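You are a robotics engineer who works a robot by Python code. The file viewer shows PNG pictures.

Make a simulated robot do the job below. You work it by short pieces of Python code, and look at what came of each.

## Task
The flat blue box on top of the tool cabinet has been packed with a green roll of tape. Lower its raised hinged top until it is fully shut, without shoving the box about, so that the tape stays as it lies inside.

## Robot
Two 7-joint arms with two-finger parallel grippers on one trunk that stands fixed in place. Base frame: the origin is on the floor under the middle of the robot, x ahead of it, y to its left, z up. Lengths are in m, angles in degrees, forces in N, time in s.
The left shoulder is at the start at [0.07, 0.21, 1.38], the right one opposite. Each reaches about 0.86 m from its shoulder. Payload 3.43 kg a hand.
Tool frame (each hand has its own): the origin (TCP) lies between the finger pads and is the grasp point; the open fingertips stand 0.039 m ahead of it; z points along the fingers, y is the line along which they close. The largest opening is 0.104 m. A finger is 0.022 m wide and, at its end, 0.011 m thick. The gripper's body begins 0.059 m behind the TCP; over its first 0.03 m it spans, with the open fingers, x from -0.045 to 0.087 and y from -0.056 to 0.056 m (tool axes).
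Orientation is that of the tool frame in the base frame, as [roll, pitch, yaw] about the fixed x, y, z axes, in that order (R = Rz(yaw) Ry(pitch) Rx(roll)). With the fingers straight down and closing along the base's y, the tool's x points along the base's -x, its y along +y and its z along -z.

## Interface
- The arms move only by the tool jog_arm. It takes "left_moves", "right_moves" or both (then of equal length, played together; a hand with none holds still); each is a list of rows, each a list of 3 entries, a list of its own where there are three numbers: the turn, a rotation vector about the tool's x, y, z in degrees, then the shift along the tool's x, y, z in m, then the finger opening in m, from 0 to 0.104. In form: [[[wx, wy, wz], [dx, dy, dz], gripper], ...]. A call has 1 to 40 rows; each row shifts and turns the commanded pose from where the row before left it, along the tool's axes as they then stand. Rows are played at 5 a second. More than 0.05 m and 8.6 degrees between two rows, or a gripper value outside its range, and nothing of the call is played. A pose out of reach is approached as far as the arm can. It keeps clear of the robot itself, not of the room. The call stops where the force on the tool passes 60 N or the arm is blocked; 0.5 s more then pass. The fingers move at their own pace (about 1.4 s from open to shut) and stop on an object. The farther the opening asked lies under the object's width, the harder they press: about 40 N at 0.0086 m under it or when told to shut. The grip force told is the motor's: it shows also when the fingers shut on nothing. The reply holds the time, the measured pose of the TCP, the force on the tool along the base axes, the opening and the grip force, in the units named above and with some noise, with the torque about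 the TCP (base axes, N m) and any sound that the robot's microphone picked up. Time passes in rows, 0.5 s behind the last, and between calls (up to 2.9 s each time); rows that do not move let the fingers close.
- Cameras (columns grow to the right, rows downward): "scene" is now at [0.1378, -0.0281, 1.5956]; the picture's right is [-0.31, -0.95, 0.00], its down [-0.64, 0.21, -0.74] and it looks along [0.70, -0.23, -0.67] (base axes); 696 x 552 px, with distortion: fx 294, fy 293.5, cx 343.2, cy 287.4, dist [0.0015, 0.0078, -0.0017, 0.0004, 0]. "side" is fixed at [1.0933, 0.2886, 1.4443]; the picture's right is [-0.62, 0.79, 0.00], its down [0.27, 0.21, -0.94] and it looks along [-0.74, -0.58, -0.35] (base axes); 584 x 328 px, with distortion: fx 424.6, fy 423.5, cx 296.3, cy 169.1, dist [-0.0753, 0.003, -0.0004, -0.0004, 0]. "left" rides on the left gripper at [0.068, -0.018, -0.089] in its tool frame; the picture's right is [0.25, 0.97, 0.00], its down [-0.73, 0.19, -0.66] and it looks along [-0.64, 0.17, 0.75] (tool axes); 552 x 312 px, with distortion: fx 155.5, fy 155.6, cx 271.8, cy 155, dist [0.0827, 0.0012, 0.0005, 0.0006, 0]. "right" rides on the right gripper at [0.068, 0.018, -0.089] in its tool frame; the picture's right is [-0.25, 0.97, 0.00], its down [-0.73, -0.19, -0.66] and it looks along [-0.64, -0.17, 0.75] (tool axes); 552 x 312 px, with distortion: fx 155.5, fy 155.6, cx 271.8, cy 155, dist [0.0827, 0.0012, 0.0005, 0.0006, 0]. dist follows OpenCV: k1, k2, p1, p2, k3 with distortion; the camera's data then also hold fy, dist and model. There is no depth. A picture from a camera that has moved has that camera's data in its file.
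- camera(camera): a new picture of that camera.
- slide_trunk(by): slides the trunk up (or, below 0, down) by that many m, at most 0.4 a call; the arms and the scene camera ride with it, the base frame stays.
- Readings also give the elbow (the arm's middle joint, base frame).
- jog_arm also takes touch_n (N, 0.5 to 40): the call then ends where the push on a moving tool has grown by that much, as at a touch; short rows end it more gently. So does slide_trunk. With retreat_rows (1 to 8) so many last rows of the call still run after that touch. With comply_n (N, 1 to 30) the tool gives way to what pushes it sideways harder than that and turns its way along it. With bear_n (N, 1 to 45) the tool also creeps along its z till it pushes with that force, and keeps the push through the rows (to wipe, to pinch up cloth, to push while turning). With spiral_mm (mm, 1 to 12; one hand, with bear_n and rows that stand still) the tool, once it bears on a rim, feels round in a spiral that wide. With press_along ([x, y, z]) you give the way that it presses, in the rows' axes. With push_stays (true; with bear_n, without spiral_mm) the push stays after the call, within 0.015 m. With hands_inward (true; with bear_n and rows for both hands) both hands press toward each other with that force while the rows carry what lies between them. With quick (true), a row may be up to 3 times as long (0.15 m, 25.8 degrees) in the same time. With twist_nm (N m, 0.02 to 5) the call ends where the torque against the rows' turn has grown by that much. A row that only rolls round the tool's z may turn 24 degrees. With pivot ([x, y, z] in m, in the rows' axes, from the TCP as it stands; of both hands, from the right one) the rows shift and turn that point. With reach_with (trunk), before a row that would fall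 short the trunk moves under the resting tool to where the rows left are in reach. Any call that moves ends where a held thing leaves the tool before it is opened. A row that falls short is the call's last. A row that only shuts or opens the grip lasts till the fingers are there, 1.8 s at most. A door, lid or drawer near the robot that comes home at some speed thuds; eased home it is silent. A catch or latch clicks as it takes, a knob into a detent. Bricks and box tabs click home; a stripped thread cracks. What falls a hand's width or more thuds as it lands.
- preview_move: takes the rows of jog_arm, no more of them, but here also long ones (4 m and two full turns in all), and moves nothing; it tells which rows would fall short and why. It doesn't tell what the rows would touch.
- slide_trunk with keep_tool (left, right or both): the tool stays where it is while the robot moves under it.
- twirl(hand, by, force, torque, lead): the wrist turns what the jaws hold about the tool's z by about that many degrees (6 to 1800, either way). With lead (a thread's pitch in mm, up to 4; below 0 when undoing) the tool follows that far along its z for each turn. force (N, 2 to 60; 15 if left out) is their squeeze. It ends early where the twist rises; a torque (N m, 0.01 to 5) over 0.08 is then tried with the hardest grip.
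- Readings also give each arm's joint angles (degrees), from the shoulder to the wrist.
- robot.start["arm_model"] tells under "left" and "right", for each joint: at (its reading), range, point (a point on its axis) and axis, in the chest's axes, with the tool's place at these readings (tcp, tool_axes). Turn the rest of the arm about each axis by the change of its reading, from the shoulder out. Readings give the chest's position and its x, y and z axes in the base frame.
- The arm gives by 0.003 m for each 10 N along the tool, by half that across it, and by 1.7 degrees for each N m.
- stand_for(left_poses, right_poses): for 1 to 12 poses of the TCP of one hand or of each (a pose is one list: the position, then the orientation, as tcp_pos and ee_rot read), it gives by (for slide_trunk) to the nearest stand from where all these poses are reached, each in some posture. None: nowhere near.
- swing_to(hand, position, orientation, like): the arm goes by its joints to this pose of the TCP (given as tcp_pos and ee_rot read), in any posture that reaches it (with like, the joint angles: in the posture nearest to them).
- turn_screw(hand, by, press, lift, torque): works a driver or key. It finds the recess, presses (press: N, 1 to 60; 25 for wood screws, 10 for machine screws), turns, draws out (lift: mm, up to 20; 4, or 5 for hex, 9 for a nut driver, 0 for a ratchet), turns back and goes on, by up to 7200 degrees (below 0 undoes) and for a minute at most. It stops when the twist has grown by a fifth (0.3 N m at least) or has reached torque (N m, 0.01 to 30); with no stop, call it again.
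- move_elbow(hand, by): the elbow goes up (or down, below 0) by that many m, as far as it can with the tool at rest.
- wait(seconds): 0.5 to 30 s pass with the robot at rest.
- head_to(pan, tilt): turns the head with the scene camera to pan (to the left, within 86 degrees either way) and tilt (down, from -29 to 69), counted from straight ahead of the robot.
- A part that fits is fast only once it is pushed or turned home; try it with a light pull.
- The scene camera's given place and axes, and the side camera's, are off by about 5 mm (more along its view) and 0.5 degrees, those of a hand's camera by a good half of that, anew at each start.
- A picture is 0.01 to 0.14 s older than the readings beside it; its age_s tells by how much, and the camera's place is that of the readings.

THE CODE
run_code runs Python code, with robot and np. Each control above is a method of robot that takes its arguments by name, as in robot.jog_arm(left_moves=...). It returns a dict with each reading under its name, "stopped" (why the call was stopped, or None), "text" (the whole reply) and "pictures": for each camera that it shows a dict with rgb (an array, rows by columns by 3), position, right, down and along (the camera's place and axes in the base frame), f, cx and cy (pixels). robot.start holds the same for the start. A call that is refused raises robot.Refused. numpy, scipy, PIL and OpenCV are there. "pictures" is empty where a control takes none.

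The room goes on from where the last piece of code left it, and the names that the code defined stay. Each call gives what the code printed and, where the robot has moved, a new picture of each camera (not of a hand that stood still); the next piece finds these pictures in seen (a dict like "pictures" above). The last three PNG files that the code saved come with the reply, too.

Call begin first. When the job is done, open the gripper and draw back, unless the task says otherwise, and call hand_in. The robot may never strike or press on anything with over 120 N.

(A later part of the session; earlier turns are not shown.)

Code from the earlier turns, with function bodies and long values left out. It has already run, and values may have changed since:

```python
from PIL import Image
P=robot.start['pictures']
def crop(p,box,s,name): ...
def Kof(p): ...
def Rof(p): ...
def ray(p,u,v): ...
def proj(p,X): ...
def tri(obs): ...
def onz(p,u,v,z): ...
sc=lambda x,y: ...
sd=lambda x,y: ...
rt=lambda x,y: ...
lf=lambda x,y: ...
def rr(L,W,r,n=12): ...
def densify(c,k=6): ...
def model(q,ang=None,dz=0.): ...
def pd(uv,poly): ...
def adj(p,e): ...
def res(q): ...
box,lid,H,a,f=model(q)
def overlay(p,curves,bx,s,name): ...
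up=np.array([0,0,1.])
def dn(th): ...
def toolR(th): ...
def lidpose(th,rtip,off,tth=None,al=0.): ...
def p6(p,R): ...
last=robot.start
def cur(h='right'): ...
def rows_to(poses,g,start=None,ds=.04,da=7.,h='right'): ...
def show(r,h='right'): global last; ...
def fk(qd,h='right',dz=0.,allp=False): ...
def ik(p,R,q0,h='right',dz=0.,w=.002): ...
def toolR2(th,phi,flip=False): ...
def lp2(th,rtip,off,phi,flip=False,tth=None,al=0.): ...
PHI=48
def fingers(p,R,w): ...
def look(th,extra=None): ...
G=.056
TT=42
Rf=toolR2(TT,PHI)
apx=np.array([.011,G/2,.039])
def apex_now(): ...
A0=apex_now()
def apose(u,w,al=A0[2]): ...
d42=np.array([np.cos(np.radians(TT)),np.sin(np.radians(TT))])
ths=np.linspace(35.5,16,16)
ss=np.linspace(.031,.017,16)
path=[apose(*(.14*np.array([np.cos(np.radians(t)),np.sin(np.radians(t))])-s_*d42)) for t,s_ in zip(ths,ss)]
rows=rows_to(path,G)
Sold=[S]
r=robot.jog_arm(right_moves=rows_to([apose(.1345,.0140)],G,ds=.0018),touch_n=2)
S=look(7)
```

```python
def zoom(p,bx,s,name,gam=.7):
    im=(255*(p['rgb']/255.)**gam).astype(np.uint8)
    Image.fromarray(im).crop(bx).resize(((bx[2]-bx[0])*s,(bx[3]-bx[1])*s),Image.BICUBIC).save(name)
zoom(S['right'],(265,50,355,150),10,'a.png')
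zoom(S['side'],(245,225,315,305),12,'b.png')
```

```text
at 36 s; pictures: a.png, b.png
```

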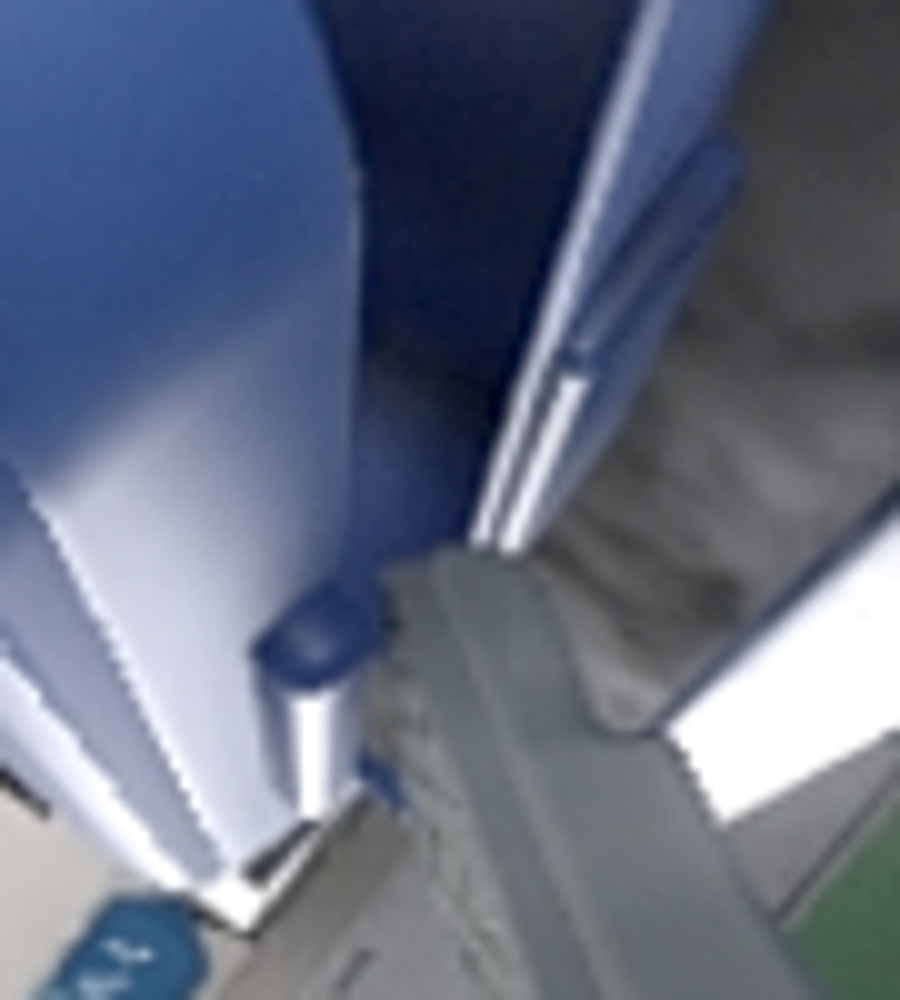

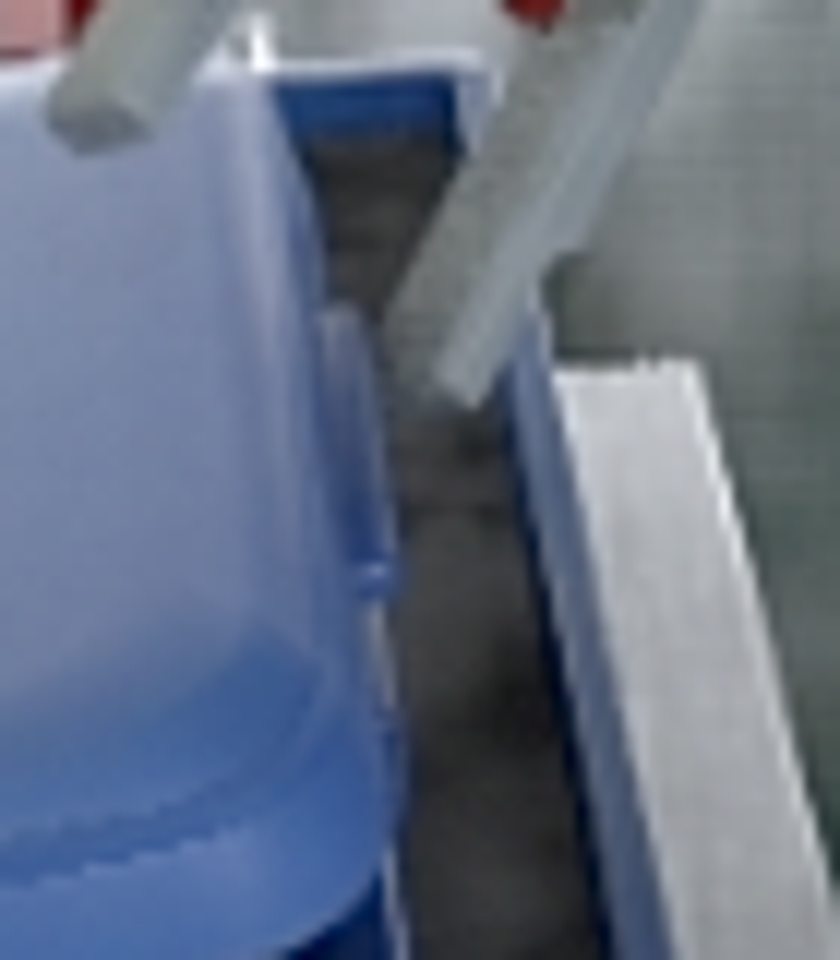

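```python
def uw(p,x,y,al,bx=(265,50),s=10):
    o,d=ray(p,bx[0]+(x+.5)/s-.5,bx[1]+(y+.5)/s-.5);t=(al-(o-H)@a)/(d@a);X=o+d*t-H;return np.round([X@f,X[2]],4)
p=S['right']
for nme,x,y,al in[('tab outer',330,690,-.033),('tab low outer',375,650,-.033),('tab root low',345,580,-.033),('tab root top',255,650,-.033),('catch top outer',590,375,-.033),('catch top in',560,355,-.033),('catch low',745,175,-.033),('rim',545,335,-.033),('apex',385,575,-.02),('tip',440,548,-.02),('tip back',520,560,-.02),('step',665,735,-.032)]:
    print(nme,uw(p,x,y,al))
print(apex_now(),(p['position']-H)@f,(p['position']-H)@a,(p['position']-H)[2])
```

```text
tab outer [0.1421 0.0288]
tab low outer [0.143  0.0246]
tab root low [0.138  0.0217]
tab root top [0.1357 0.0296]
catch top outer [0.1435 0.0007]
catch top in [0.1409 0.0007]
catch low [ 0.1438 -0.0153]
rim [1.391e-01 1.000e-04]
apex [0.1382 0.0165]
tip [0.1405 0.0124]
tip back [0.1463 0.0097]
step [0.1636 0.0177]
[ 0.13339515  0.01368416 -0.01913184] 0.15900618714920858 -0.1522957744731332 0.05013453686170943
at 36 s; pictures: none, as the robot has not moved
```

```python
def rel(steps,g,ds):
    p,R=cur();poses=[]
    for du,dw in steps:
        p=p+f*du+up*dw;poses.append((p,R))
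    return rows_to(poses,g,ds=ds)
r=robot.jog_arm(right_moves=rel([(.002,-.009),(.003,-.003)],G,.0012),touch_n=2);show(r);print(apex_now())
S=look(3);zoom(S['right'],(265,50,355,150),10,'c.png')
```

```text
None {'time': 39.2, 'right_tcp_pos': [0.5829, -0.16, 1.053], 'right_ee_rot': [-120.8, 29.7, -94.9], 'right_contact_force': [0.1, 0.2, -0.2], 'right_ft_torque': [0.02, -0.01, -0.02], 'right_width': 0.0559, 'right_grip_force': 0.2, 'right_joint angles': [55.9, 47.3, -97.5, 113.5, 23.6, -54.2, 11.6], 'right_elbow': [0.2853, -0.4493, 1.23], "right joints allow a turn about the tool's z of": [220.0, -210.0]}
[ 0.13834407  0.00088416 -0.01896396]
at 39 s; pictures: scene, right, side, a.png, b.png, c.png
```

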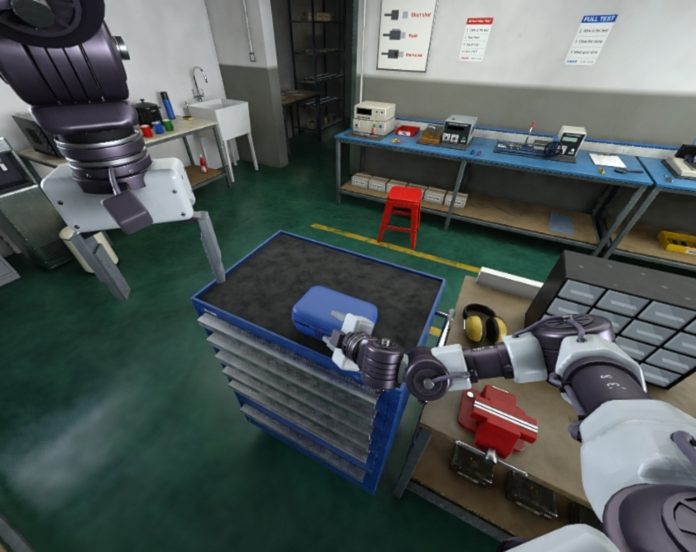

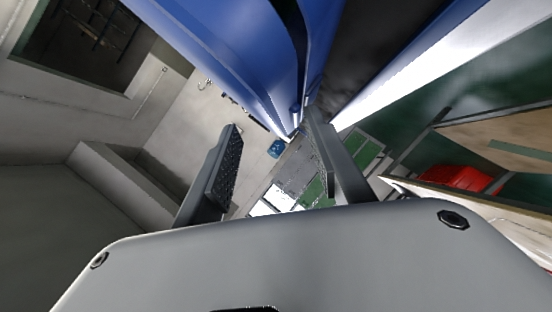

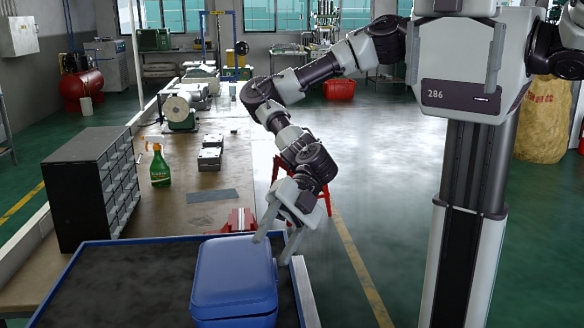

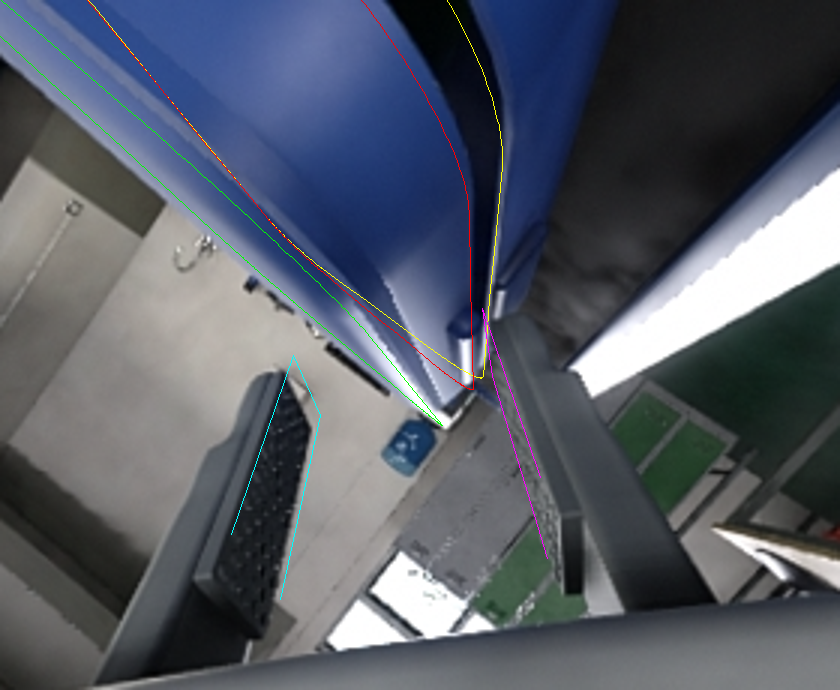

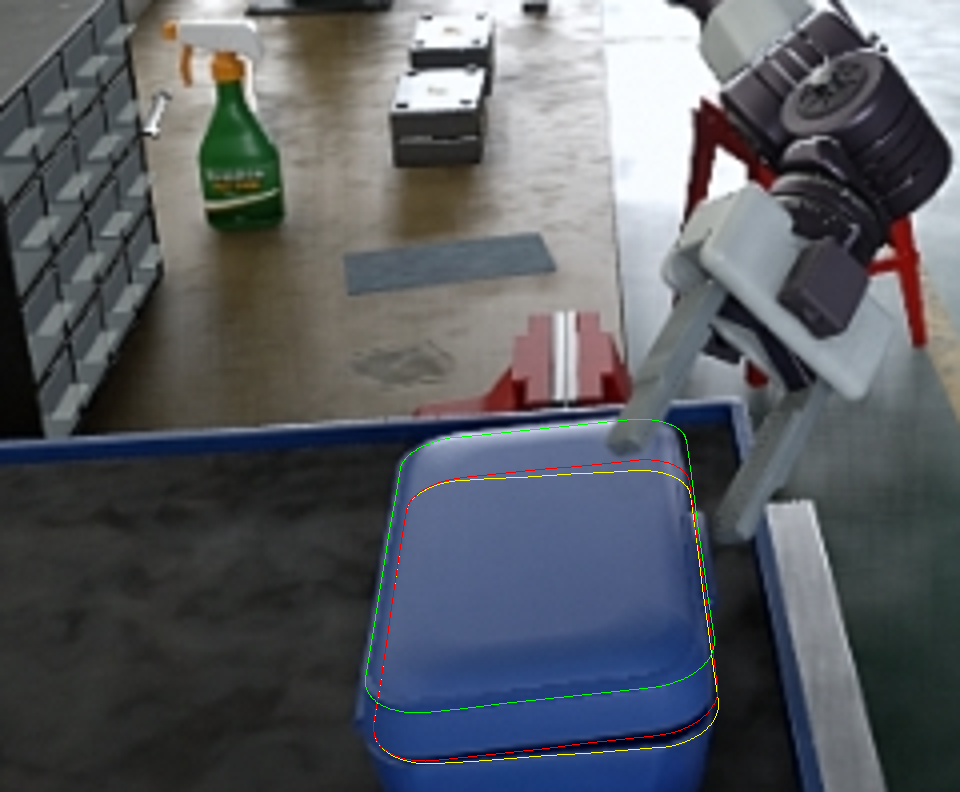

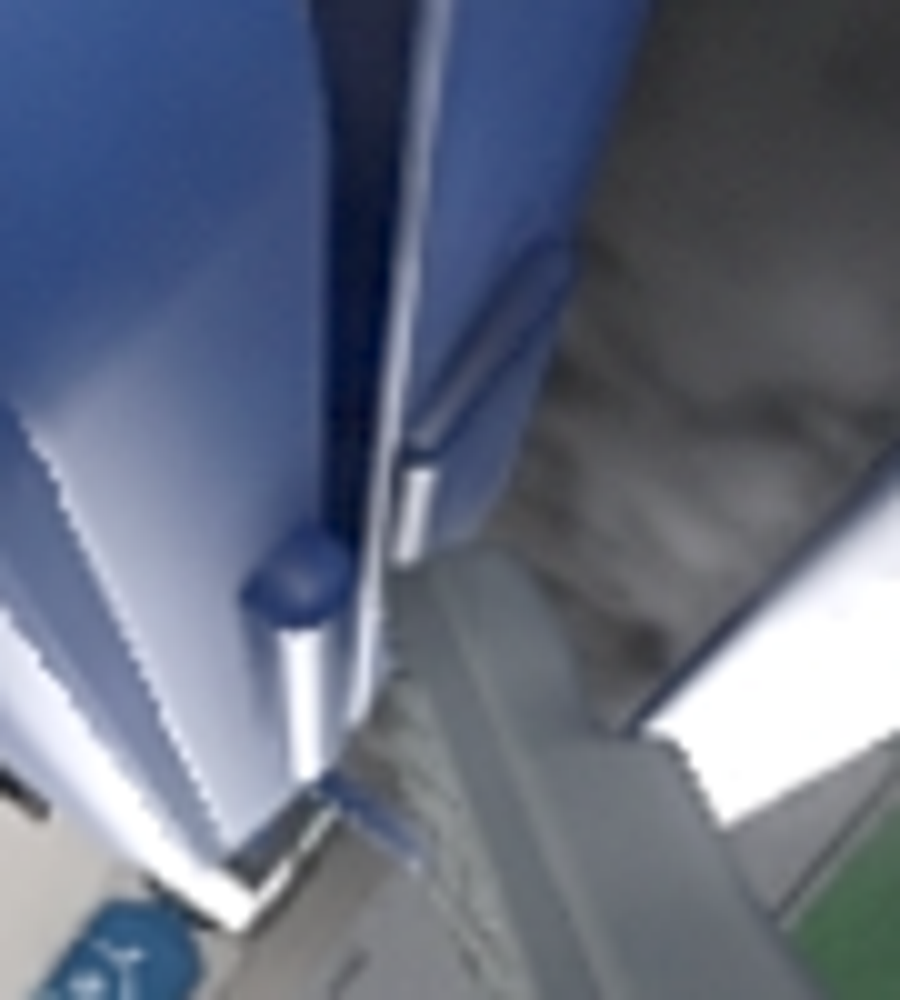

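```python
r=robot.jog_arm(right_moves=rel([(.003,-.001),(.006,0)],G,.001)+rel([(.016,.008)],G,.004),touch_n=2);show(r);print(apex_now());print(r['text'])
S=look(3);zoom(S['right'],(255,30,355,140),9,'c.png')
```

```text
None {'time': 43.4, 'right_tcp_pos': [0.565, -0.141, 1.0595], 'right_ee_rot': [-120.8, 29.7, -94.9], 'right_contact_force': [0.1, -0.1, 0.0], 'right_ft_torque': [-0.04, 0.04, -0.02], 'right_width': 0.0559, 'right_grip_force': 0.0, 'right_joint angles': [55.4, 45.5, -99.6, 117.4, 31.2, -58.8, 5.1], 'right_elbow': [0.2916, -0.4409, 1.2235], "right joints allow a turn about the tool's z of": [220.0, -200.0]}
[ 0.16443178  0.00738416 -0.01804667]
time: 43.4
left_tcp_pos: [0.4807, 0.0897, 1.3798]
left_ee_rot: [179.9, -0.1, -180.0]
left_contact_force: [0.3, -0.4, 0.5]
left_ft_torque: [0.01, -0.01, 0.03]
left_width: 0.1042
left_grip_force: 0.1
left_joint angles: [137.1, 14.4, -110.0, 91.3, -83.7, 44.9, 161.2]
left_elbow: [0.3148, 0.2678, 1.6318]
right_tcp_pos: [0.565, -0.141, 1.0595]
right_ee_rot: [-120.8, 29.7, -94.9]
right_contact_force: [0.1, -0.1, 0.0]
right_ft_torque: [-0.04, 0.04, -0.02]
right_width: 0.0559
right_grip_force: 0.0
right_joint angles: [55.4, 45.5, -99.6, 117.4, 31.2, -58.8, 5.1]
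right_elbow: [0.2916, -0.4409, 1.2235]
right joints allow a turn about the tool's z of: [220.0, -200.0]
trunk travel left (down, up): [-0.875, 0.065]
chest position: [0.0057, -0.0004, 1.3809]
chest axes: [[1.0, 0.0, -0.0038], [0.0, 1.0, 0.0008], [0.0038, -0.0008, 1.0]]
head pan, tilt: [-17.9, 42.0]
heard: click
at 43 s; pictures: scene, right, side, a.png, b.png, c.png
```

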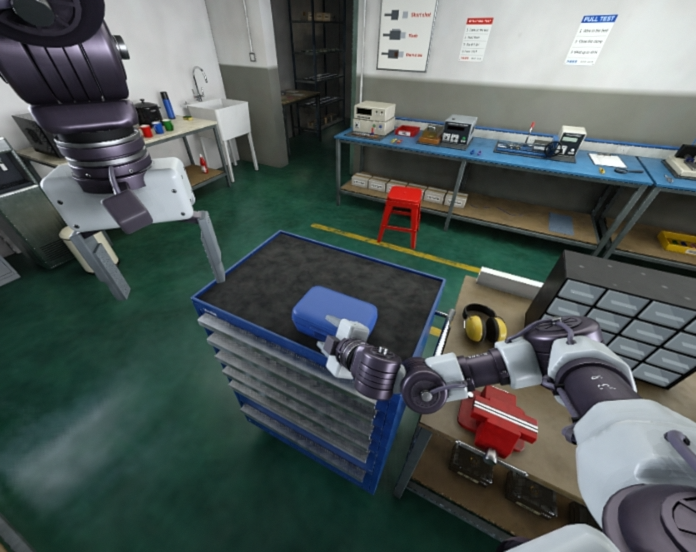

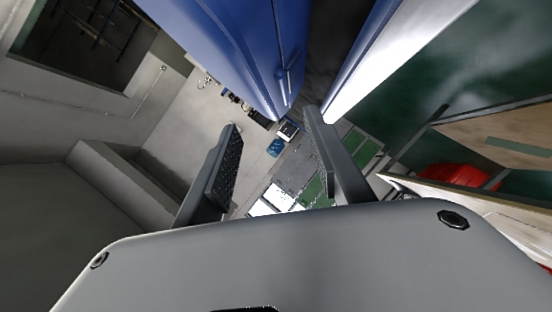

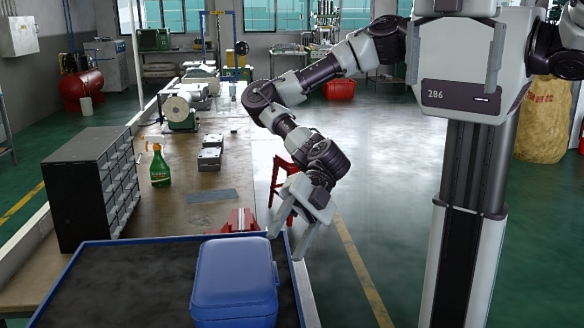

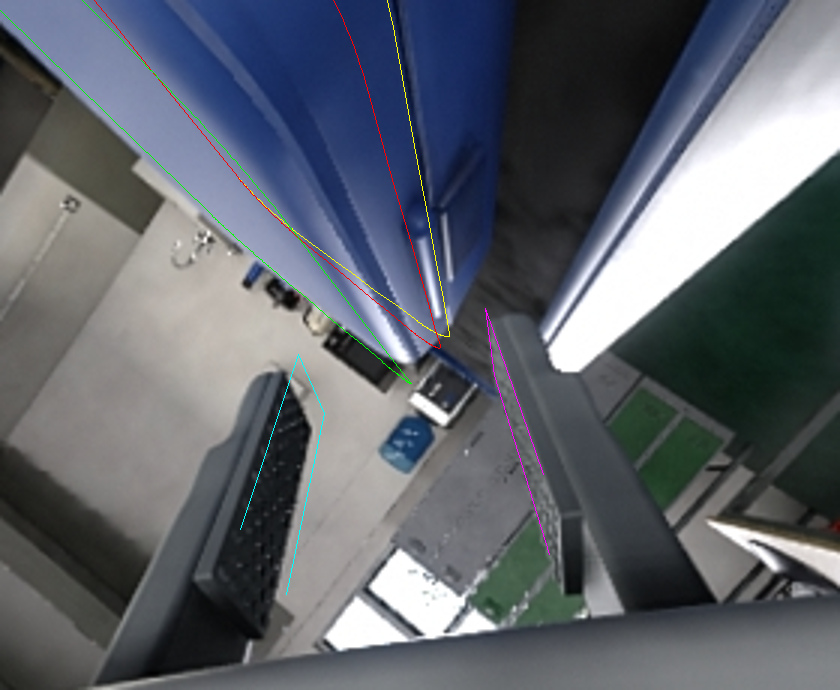

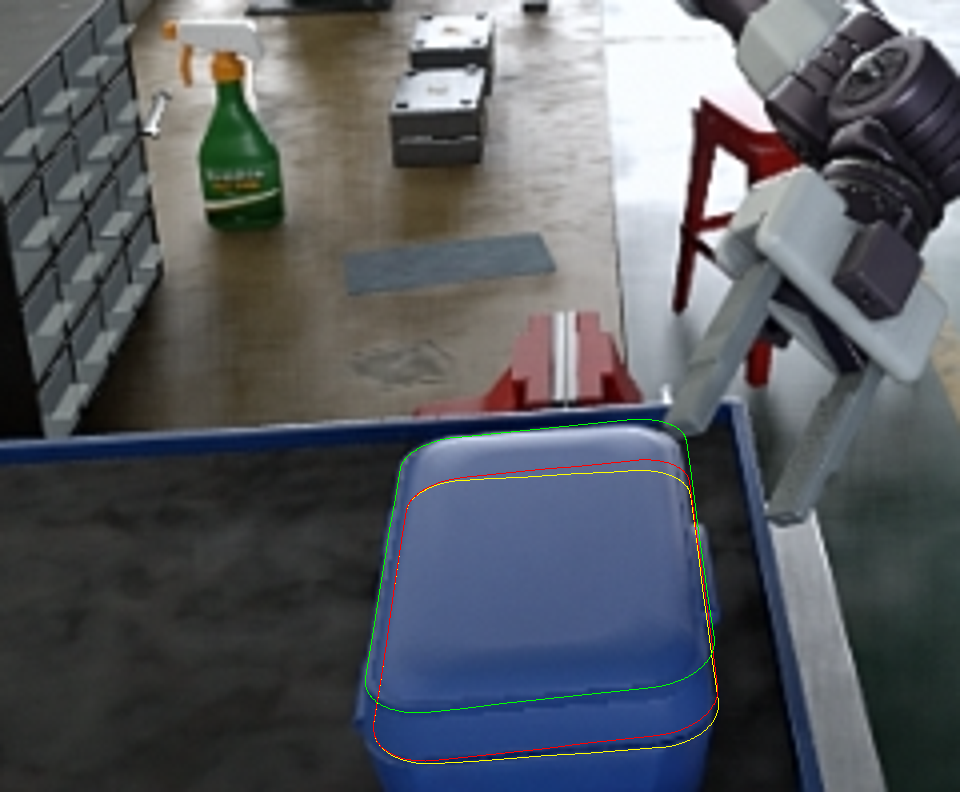

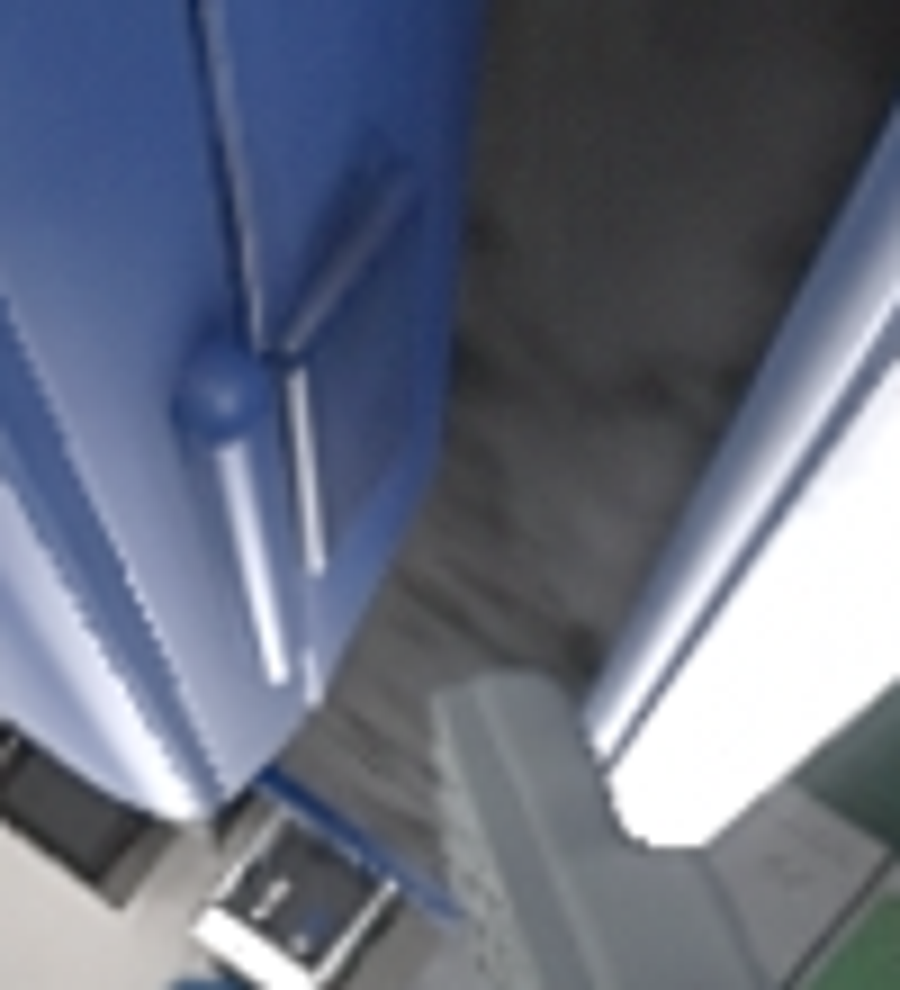

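```python
p,R=cur()
r=robot.jog_arm(right_moves=rows_to([(p+[0,0,.07],R)],G,ds=.012));show(r)
Rp=toolR2(78,36)
low=np.array([.011,0,.039])
def ppose(w): return H+f*.115+up*w-Rp@low,Rp
rows=rows_to([ppose(.085)],0.0,ds=.012,da=4)+rows_to([ppose(.05)],0.0,ds=.008,start=ppose(.085))
print(robot.preview_move(right_moves=rows+rows_to([ppose(.02)],0.,start=ppose(.05)))['text'])
r=robot.jog_arm(right_moves=rows,touch_n=4);show(r)
S0=look(0)
```

```text
None {'time': 44.9, 'right_tcp_pos': [0.5651, -0.1416, 1.1291], 'right_ee_rot': [-120.8, 29.7, -94.9], 'right_contact_force': [-0.4, 0.2, 0.4], 'right_ft_torque': [0.02, 0.04, -0.02], 'right_width': 0.0559, 'right_grip_force': 0.0, 'right_joint angles': [63.9, 49.4, -91.9, 125.7, 2.8, -66.0, 26.9], 'right_elbow': [0.2974, -0.4614, 1.2696], "right joints allow a turn about the tool's z of": [210.0, -230.0]}
every row is in reach
None {'time': 48.9, 'right_tcp_pos': [0.6161, -0.1569, 1.0965], 'right_ee_rot': [-165.3, 35.1, -126.3], 'right_contact_force': [-0.2, -0.1, 0.3], 'right_ft_torque': [-0.01, -0.02, -0.02], 'right_width': 0.0, 'right_grip_force': 39.5, 'right_joint angles': [74.5, 42.9, -78.6, 100.8, -55.8, -25.8, 85.7], 'right_elbow': [0.3406, -0.4287, 1.3127], "right joints allow a turn about the tool's z of": [90.0, -280.0]}
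at 49 s; pictures: scene, right, side, a.png, b.png, c.png
```

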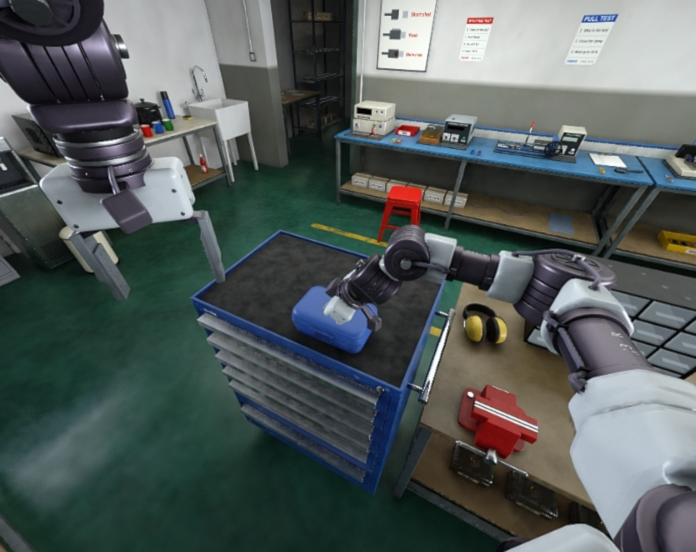

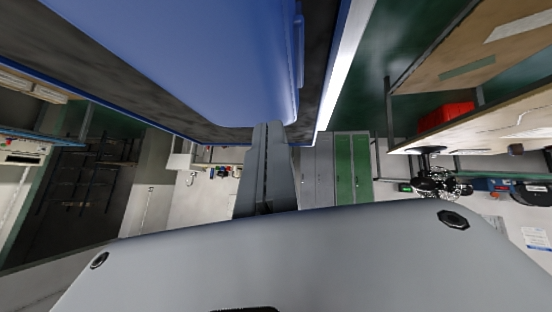

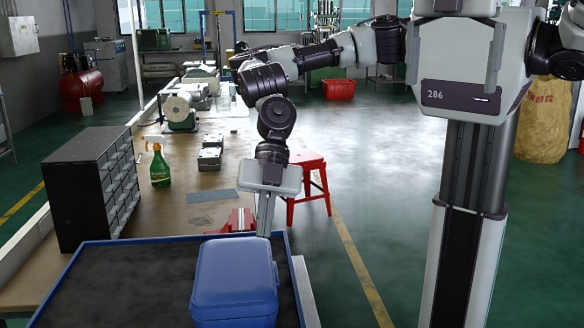

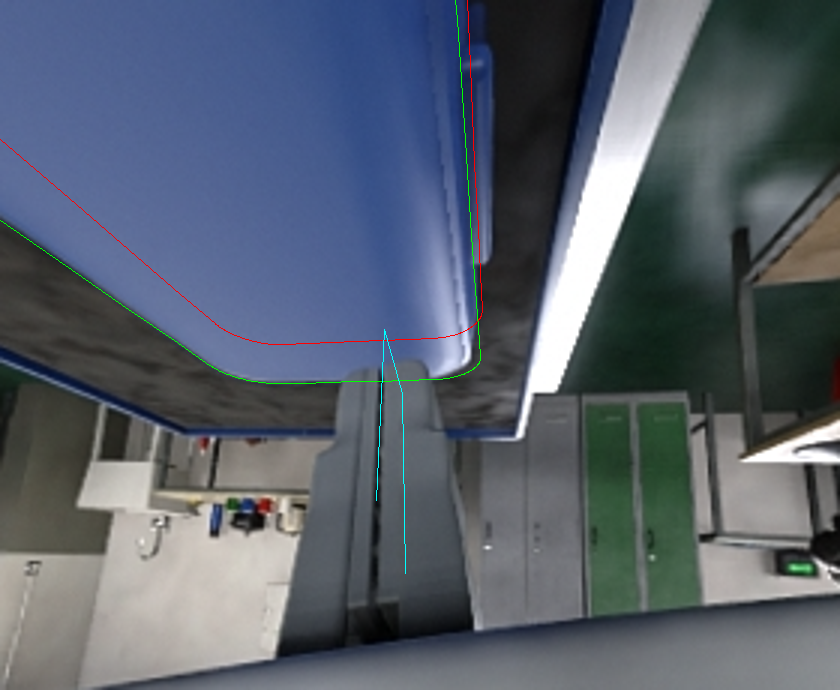

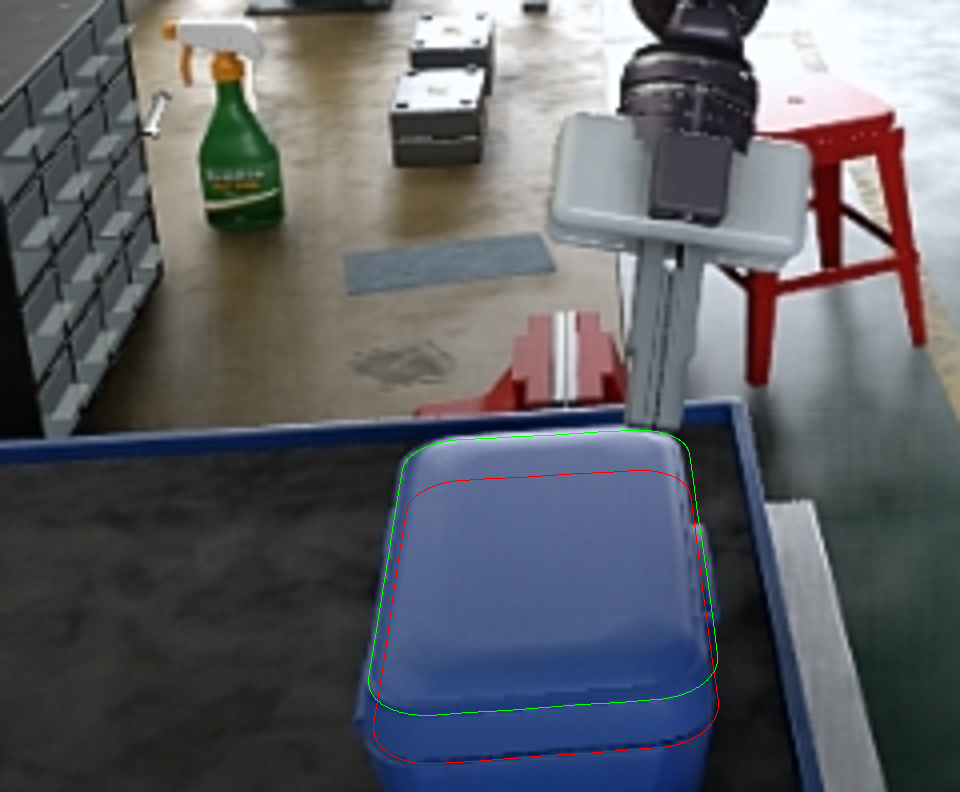

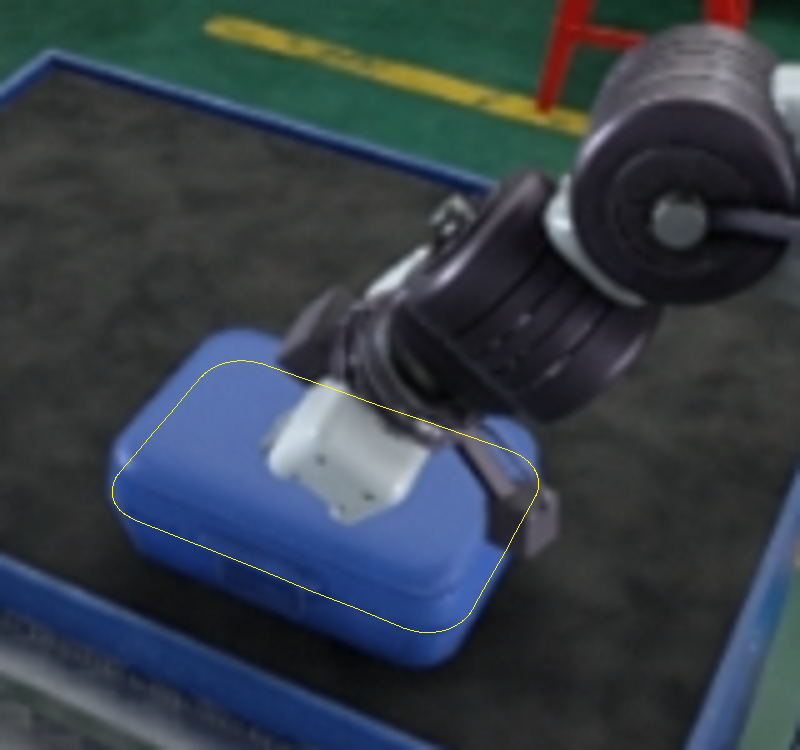

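```python
r=robot.jog_arm(right_moves=rel([(-.005,-.014)],0.,.004),touch_n=3);show(r)
p,R=cur()
r=robot.jog_arm(right_moves=rel([(0,-.02)],0.,.0008),touch_n=5);show(r);print([l for l in r['text'].split('\n') if 'heard' in l])
p,R=cur();print('tip w',(p+R@low-H)[2])
r=robot.jog_arm(right_moves=rel([(0,.006)],0.,.002)+rel([(0,.04)],0.,.01));show(r);print([l for l in r['text'].split('\n') if 'heard' in l])
S1=look(0)
```

```text
None {'time': 50.2, 'right_tcp_pos': [0.6196, -0.1581, 1.0818], 'right_ee_rot': [-165.3, 35.1, -126.3], 'right_contact_force': [-0.8, -0.9, 0.3], 'right_ft_torque': [0.01, -0.02, -0.03], 'right_width': 0.0, 'right_grip_force': 38.7, 'right_joint angles': [72.8, 42.8, -79.0, 99.2, -53.4, -25.9, 83.2], 'right_elbow': [0.3401, -0.4278, 1.3027], "right joints allow a turn about the tool's z of": [100.0, -280.0]}
None {'time': 55.6, 'right_tcp_pos': [0.6191, -0.1596, 1.0622], 'right_ee_rot': [-165.3, 35.1, -126.3], 'right_contact_force': [-0.2, -0.1, -0.6], 'right_ft_torque': [-0.01, 0.0, -0.01], 'right_width': 0.0, 'right_grip_force': 39.4, 'right_joint angles': [70.9, 42.8, -80.8, 98.0, -49.5, -26.4, 80.7], 'right_elbow': [0.3353, -0.4294, 1.2915], "right joints allow a turn about the tool's z of": [100.0, -270.0]}
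[]
tip w 0.016546055383524383
None {'time': 57.4, 'right_tcp_pos': [0.6186, -0.1587, 1.1081], 'right_ee_rot': [-165.2, 35.2, -126.2], 'right_contact_force': [-1.0, -0.2, -0.3], 'right_ft_torque': [0.0, 0.02, 0.04], 'right_width': 0.0, 'right_grip_force': 39.1, 'right_joint angles': [75.8, 43.2, -78.2, 100.9, -57.2, -24.7, 86.5], 'right_elbow': [0.3423, -0.4318, 1.3195], "right joints allow a turn about the tool's z of": [90.0, -280.0]}
[]
at 57 s; pictures: scene, right, side, a.png, b.png, c.png
```

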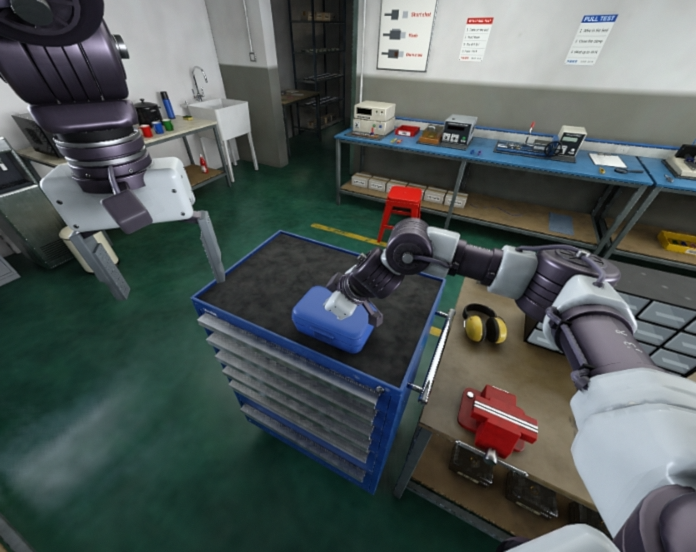

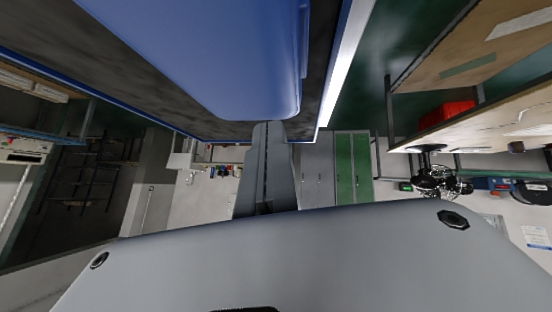

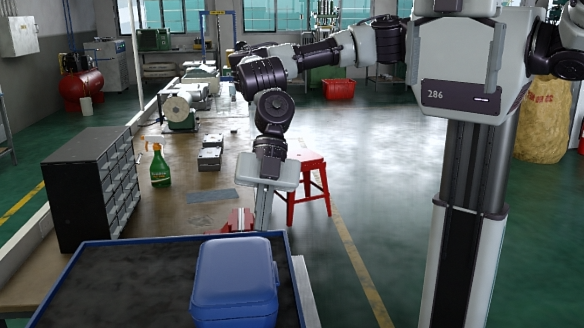

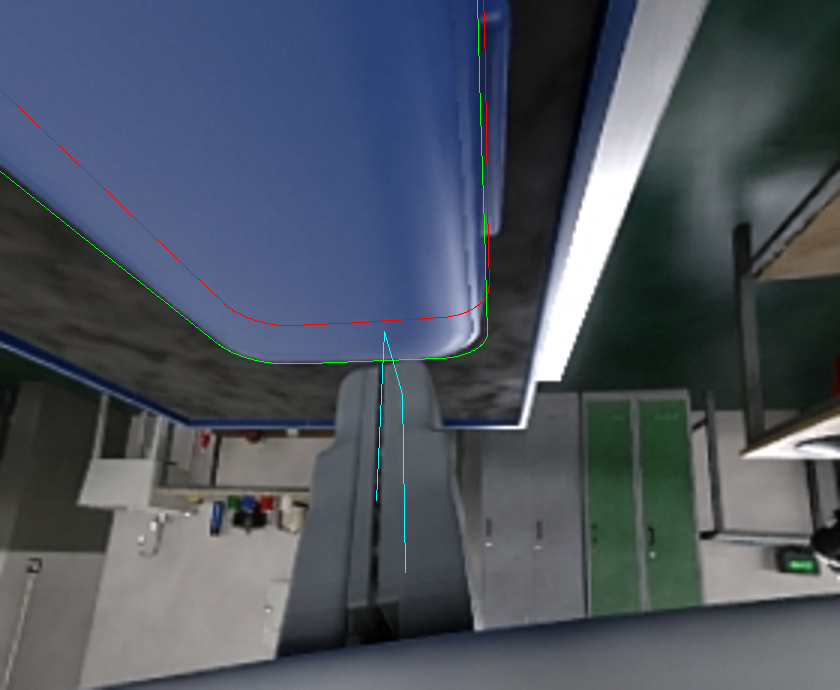

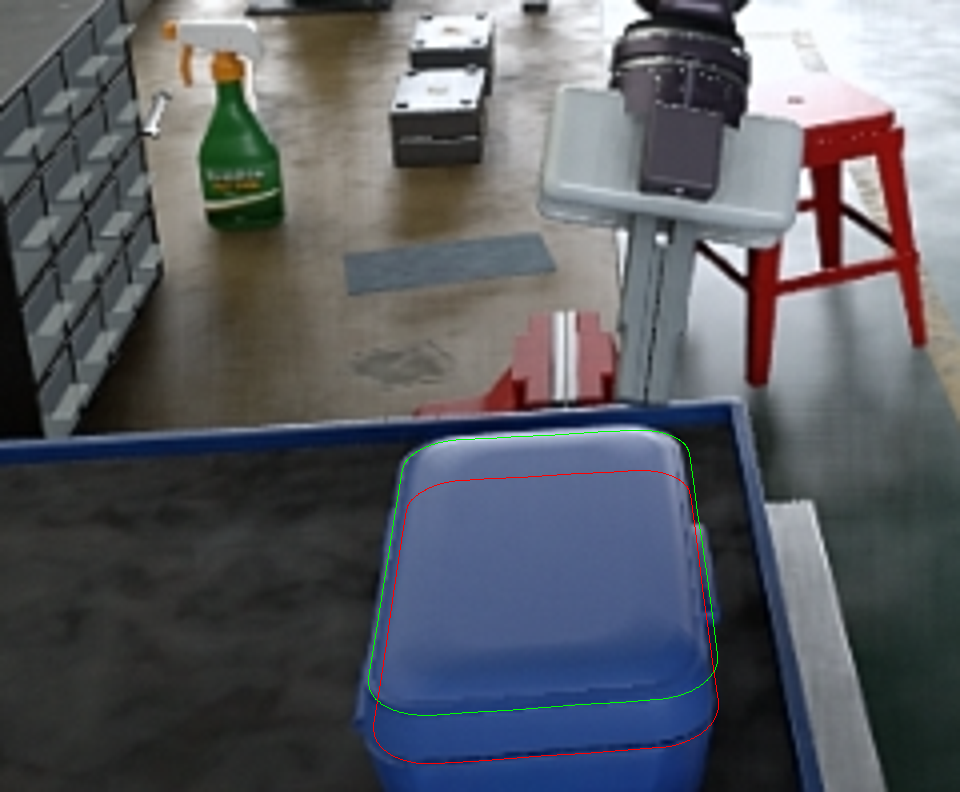

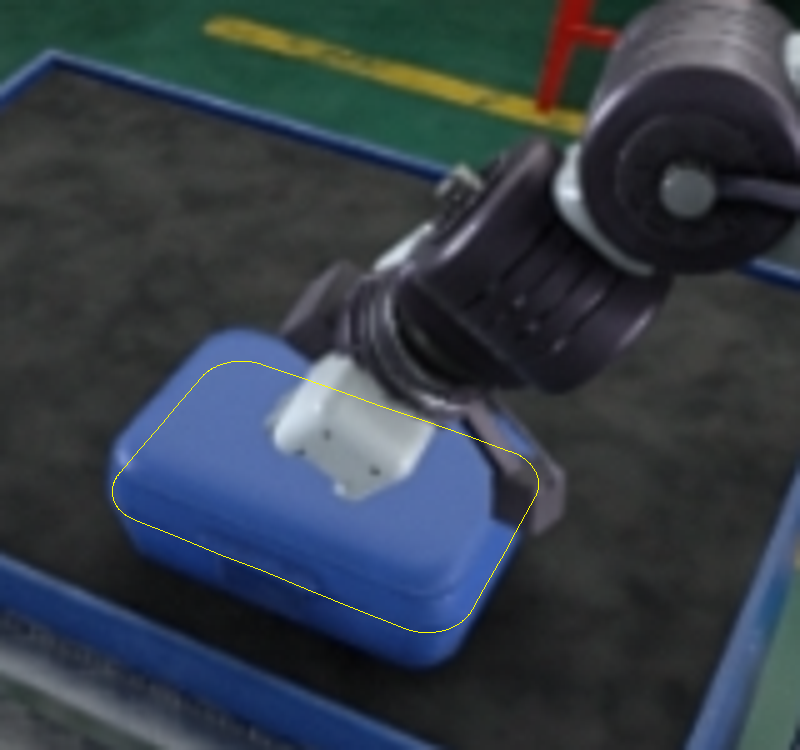

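```python
p,R=cur()
r=robot.jog_arm(right_moves=rel([(0,1.066-p[2])],0.,.004),touch_n=3);show(r)
r=robot.jog_arm(right_moves=rel([(0,-.016)],0.,.0006),touch_n=5);show(r);print([l for l in r['text'].split('\n') if 'heard' in l])
S2=look(0)
```

```text
None {'time': 60.1, 'right_tcp_pos': [0.6192, -0.1591, 1.0672], 'right_ee_rot': [-165.2, 35.2, -126.2], 'right_contact_force': [0.3, -0.1, 0.3], 'right_ft_torque': [-0.04, -0.01, 0.01], 'right_width': 0.0, 'right_grip_force': 38.7, 'right_joint angles': [72.0, 42.9, -81.1, 98.4, -50.1, -26.1, 81.6], 'right_elbow': [0.3398, -0.4275, 1.2972], "right joints allow a turn about the tool's z of": [100.0, -270.0]}
stopped in row 20 (right hand): the force on the tool changed by as much as was asked; the commanded pose now lies on the row's line, as far along as the tool got {'time': 64.6, 'right_tcp_pos': [0.6197, -0.1581, 1.0578], 'right_ee_rot': [-165.1, 35.1, -126.2], 'right_contact_force': [0.0, -0.7, 0.7], 'right_ft_torque': [0.03, 0.01, -0.01], 'right_width': 0.0, 'right_grip_force': 38.9, 'right_joint angles': [71.0, 42.6, -81.1, 97.6, -49.1, -26.3, 80.6], 'right_elbow': [0.3363, -0.4284, 1.2914], "right joints allow a turn about the tool's z of": [100.0, -270.0]}
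[]
at 65 s; pictures: scene, right, side, a.png, b.png, c.png
```

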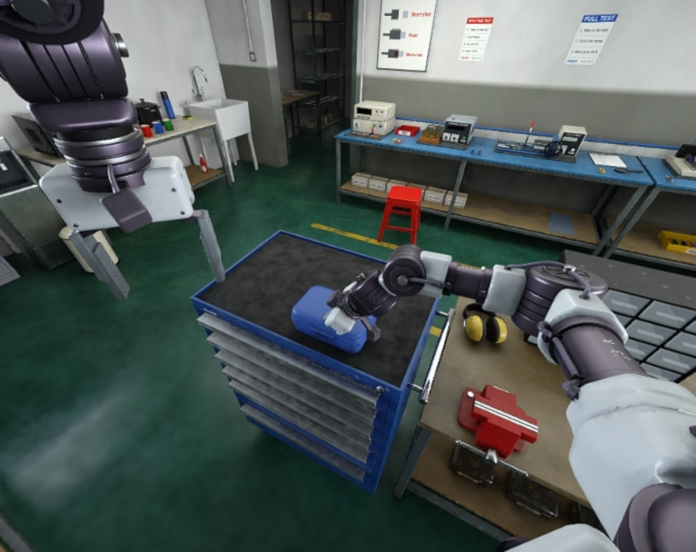

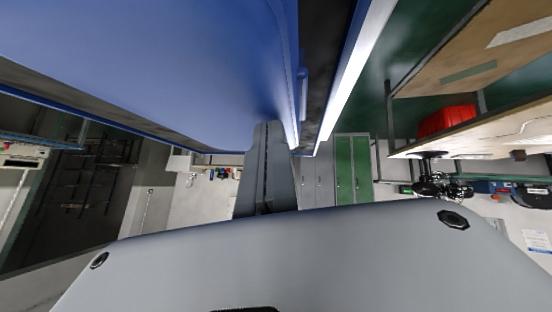

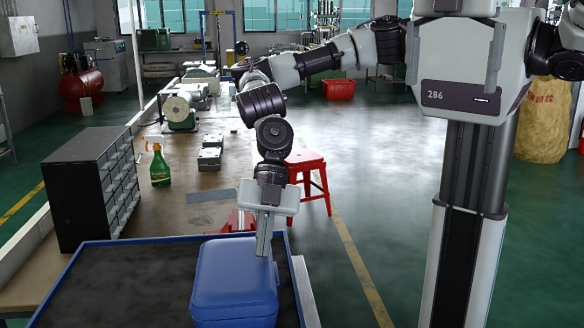

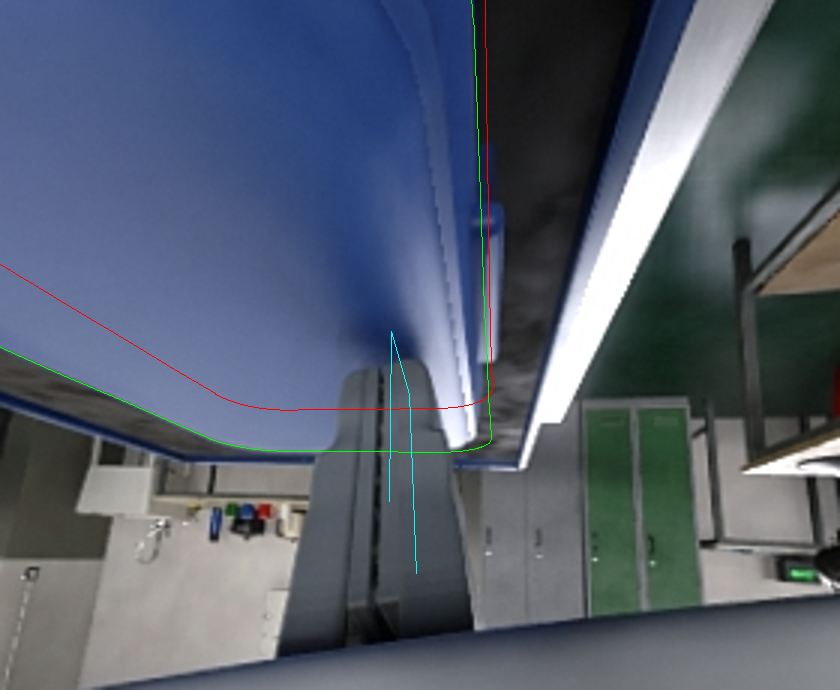

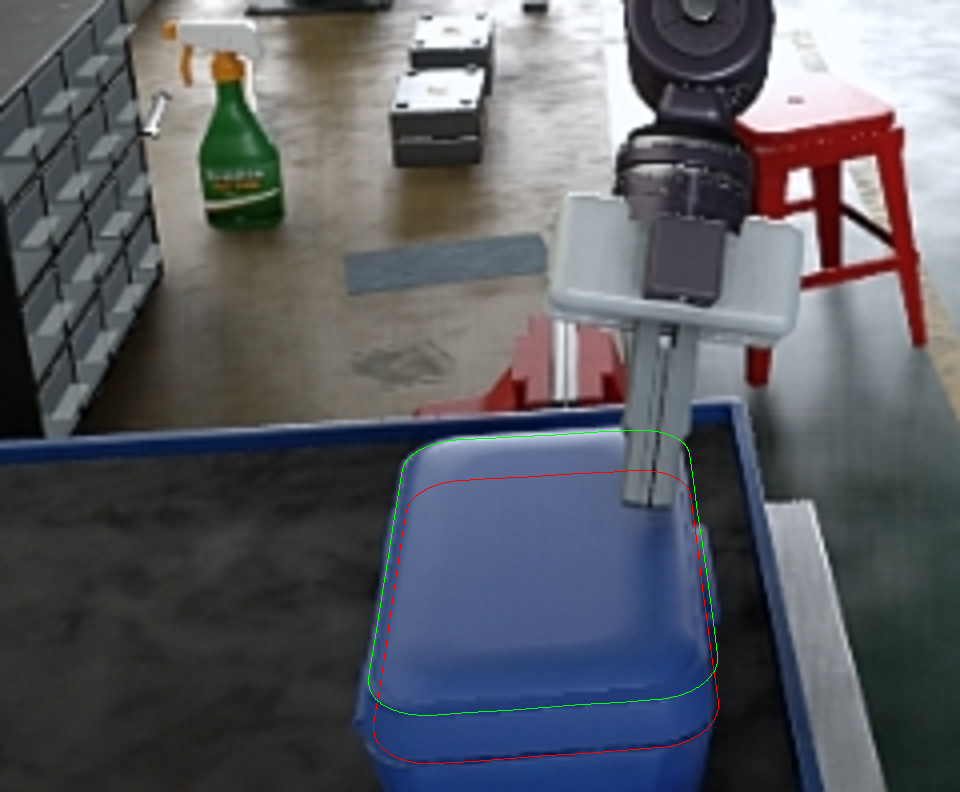

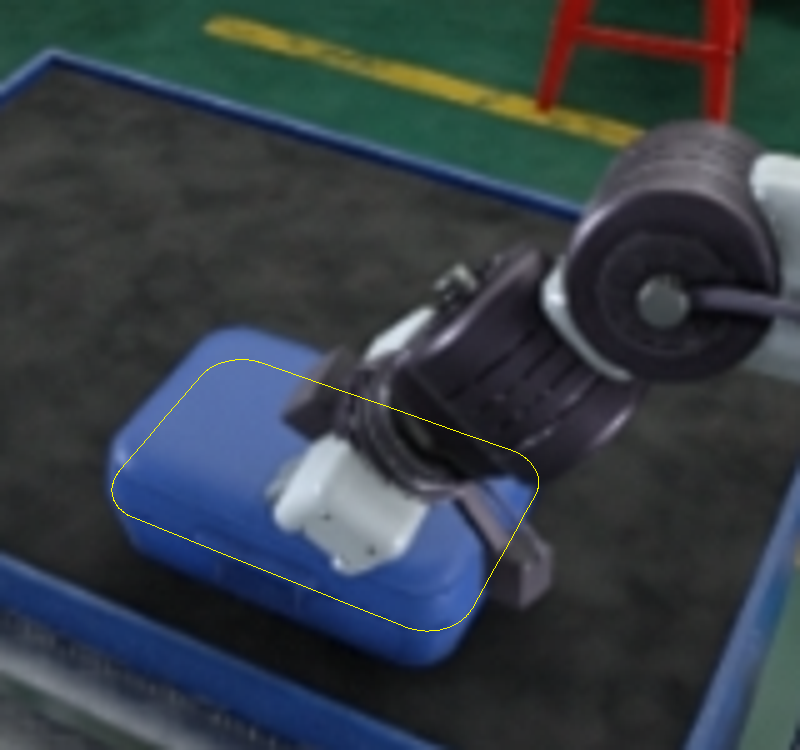

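```python
r=robot.jog_arm(right_moves=rel([(0,.008)],0.,.002)+rel([(0,.07)],0.,.014));show(r);print([l for l in r['text'].split('\n') if 'heard' in l])
p,R=cur()
rows=rows_to([(np.array([.56,-.33,1.28]),toolR2(88,36))],.104,ds=.022,da=4)
print(robot.preview_move(right_moves=rows)['text'])
r=robot.jog_arm(right_moves=rows);show(r)
r=robot.wait(seconds=2);print([l for l in r['text'].split('\n') if 'heard' in l])
S3={k:robot.camera(camera=k)['pictures'][k] for k in('side','scene')}
def pair(p1,p2,bx,s,name):
    ims=[np.array(Image.fromarray((255*(p['rgb']/255.)**.75).astype(np.uint8)).crop(bx).resize(((bx[2]-bx[0])*s,(bx[3]-bx[1])*s),Image.BICUBIC)) for p in(p1,p2)]
    Image.fromarray(np.hstack(ims)).save(name)
pair(P['scene'],S3['scene'],(280,270,390,365),6,'a.png')
pair(P['side'],S3['side'],(180,228,300,328),6,'b.png')
pair(S2['side'],S3['side'],(180,278,300,328),6,'c.png')
```

```text
None {'time': 66.7, 'right_tcp_pos': [0.6192, -0.1586, 1.1353], 'right_ee_rot': [-165.1, 35.1, -126.2], 'right_contact_force': [-0.1, 0.1, 0.6], 'right_ft_torque': [0.0, 0.0, 0.02], 'right_width': 0.0, 'right_grip_force': 39.7, 'right_joint angles': [79.0, 43.2, -77.0, 102.2, -61.4, -23.1, 89.8], 'right_elbow': [0.3459, -0.431, 1.3331], "right joints allow a turn about the tool's z of": [90.0, -280.0]}
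[]
every row is in reach
None {'time': 69.6, 'right_tcp_pos': [0.5608, -0.3314, 1.2789], 'right_ee_rot': [-177.8, 36.2, -133.3], 'right_contact_force': [0.9, 0.3, 0.2], 'right_ft_torque': [0.0, -0.01, 0.02], 'right_width': 0.1037, 'right_grip_force': 0.0, 'right_joint angles': [101.5, 65.7, -78.8, 98.6, -74.0, 12.7, 82.6], 'right_elbow': [0.2382, -0.5228, 1.4206], "right joints allow a turn about the tool's z of": [90.0, -260.0]}
[]
at 72 s; pictures: scene, right, side, a.png, b.png, c.png
```

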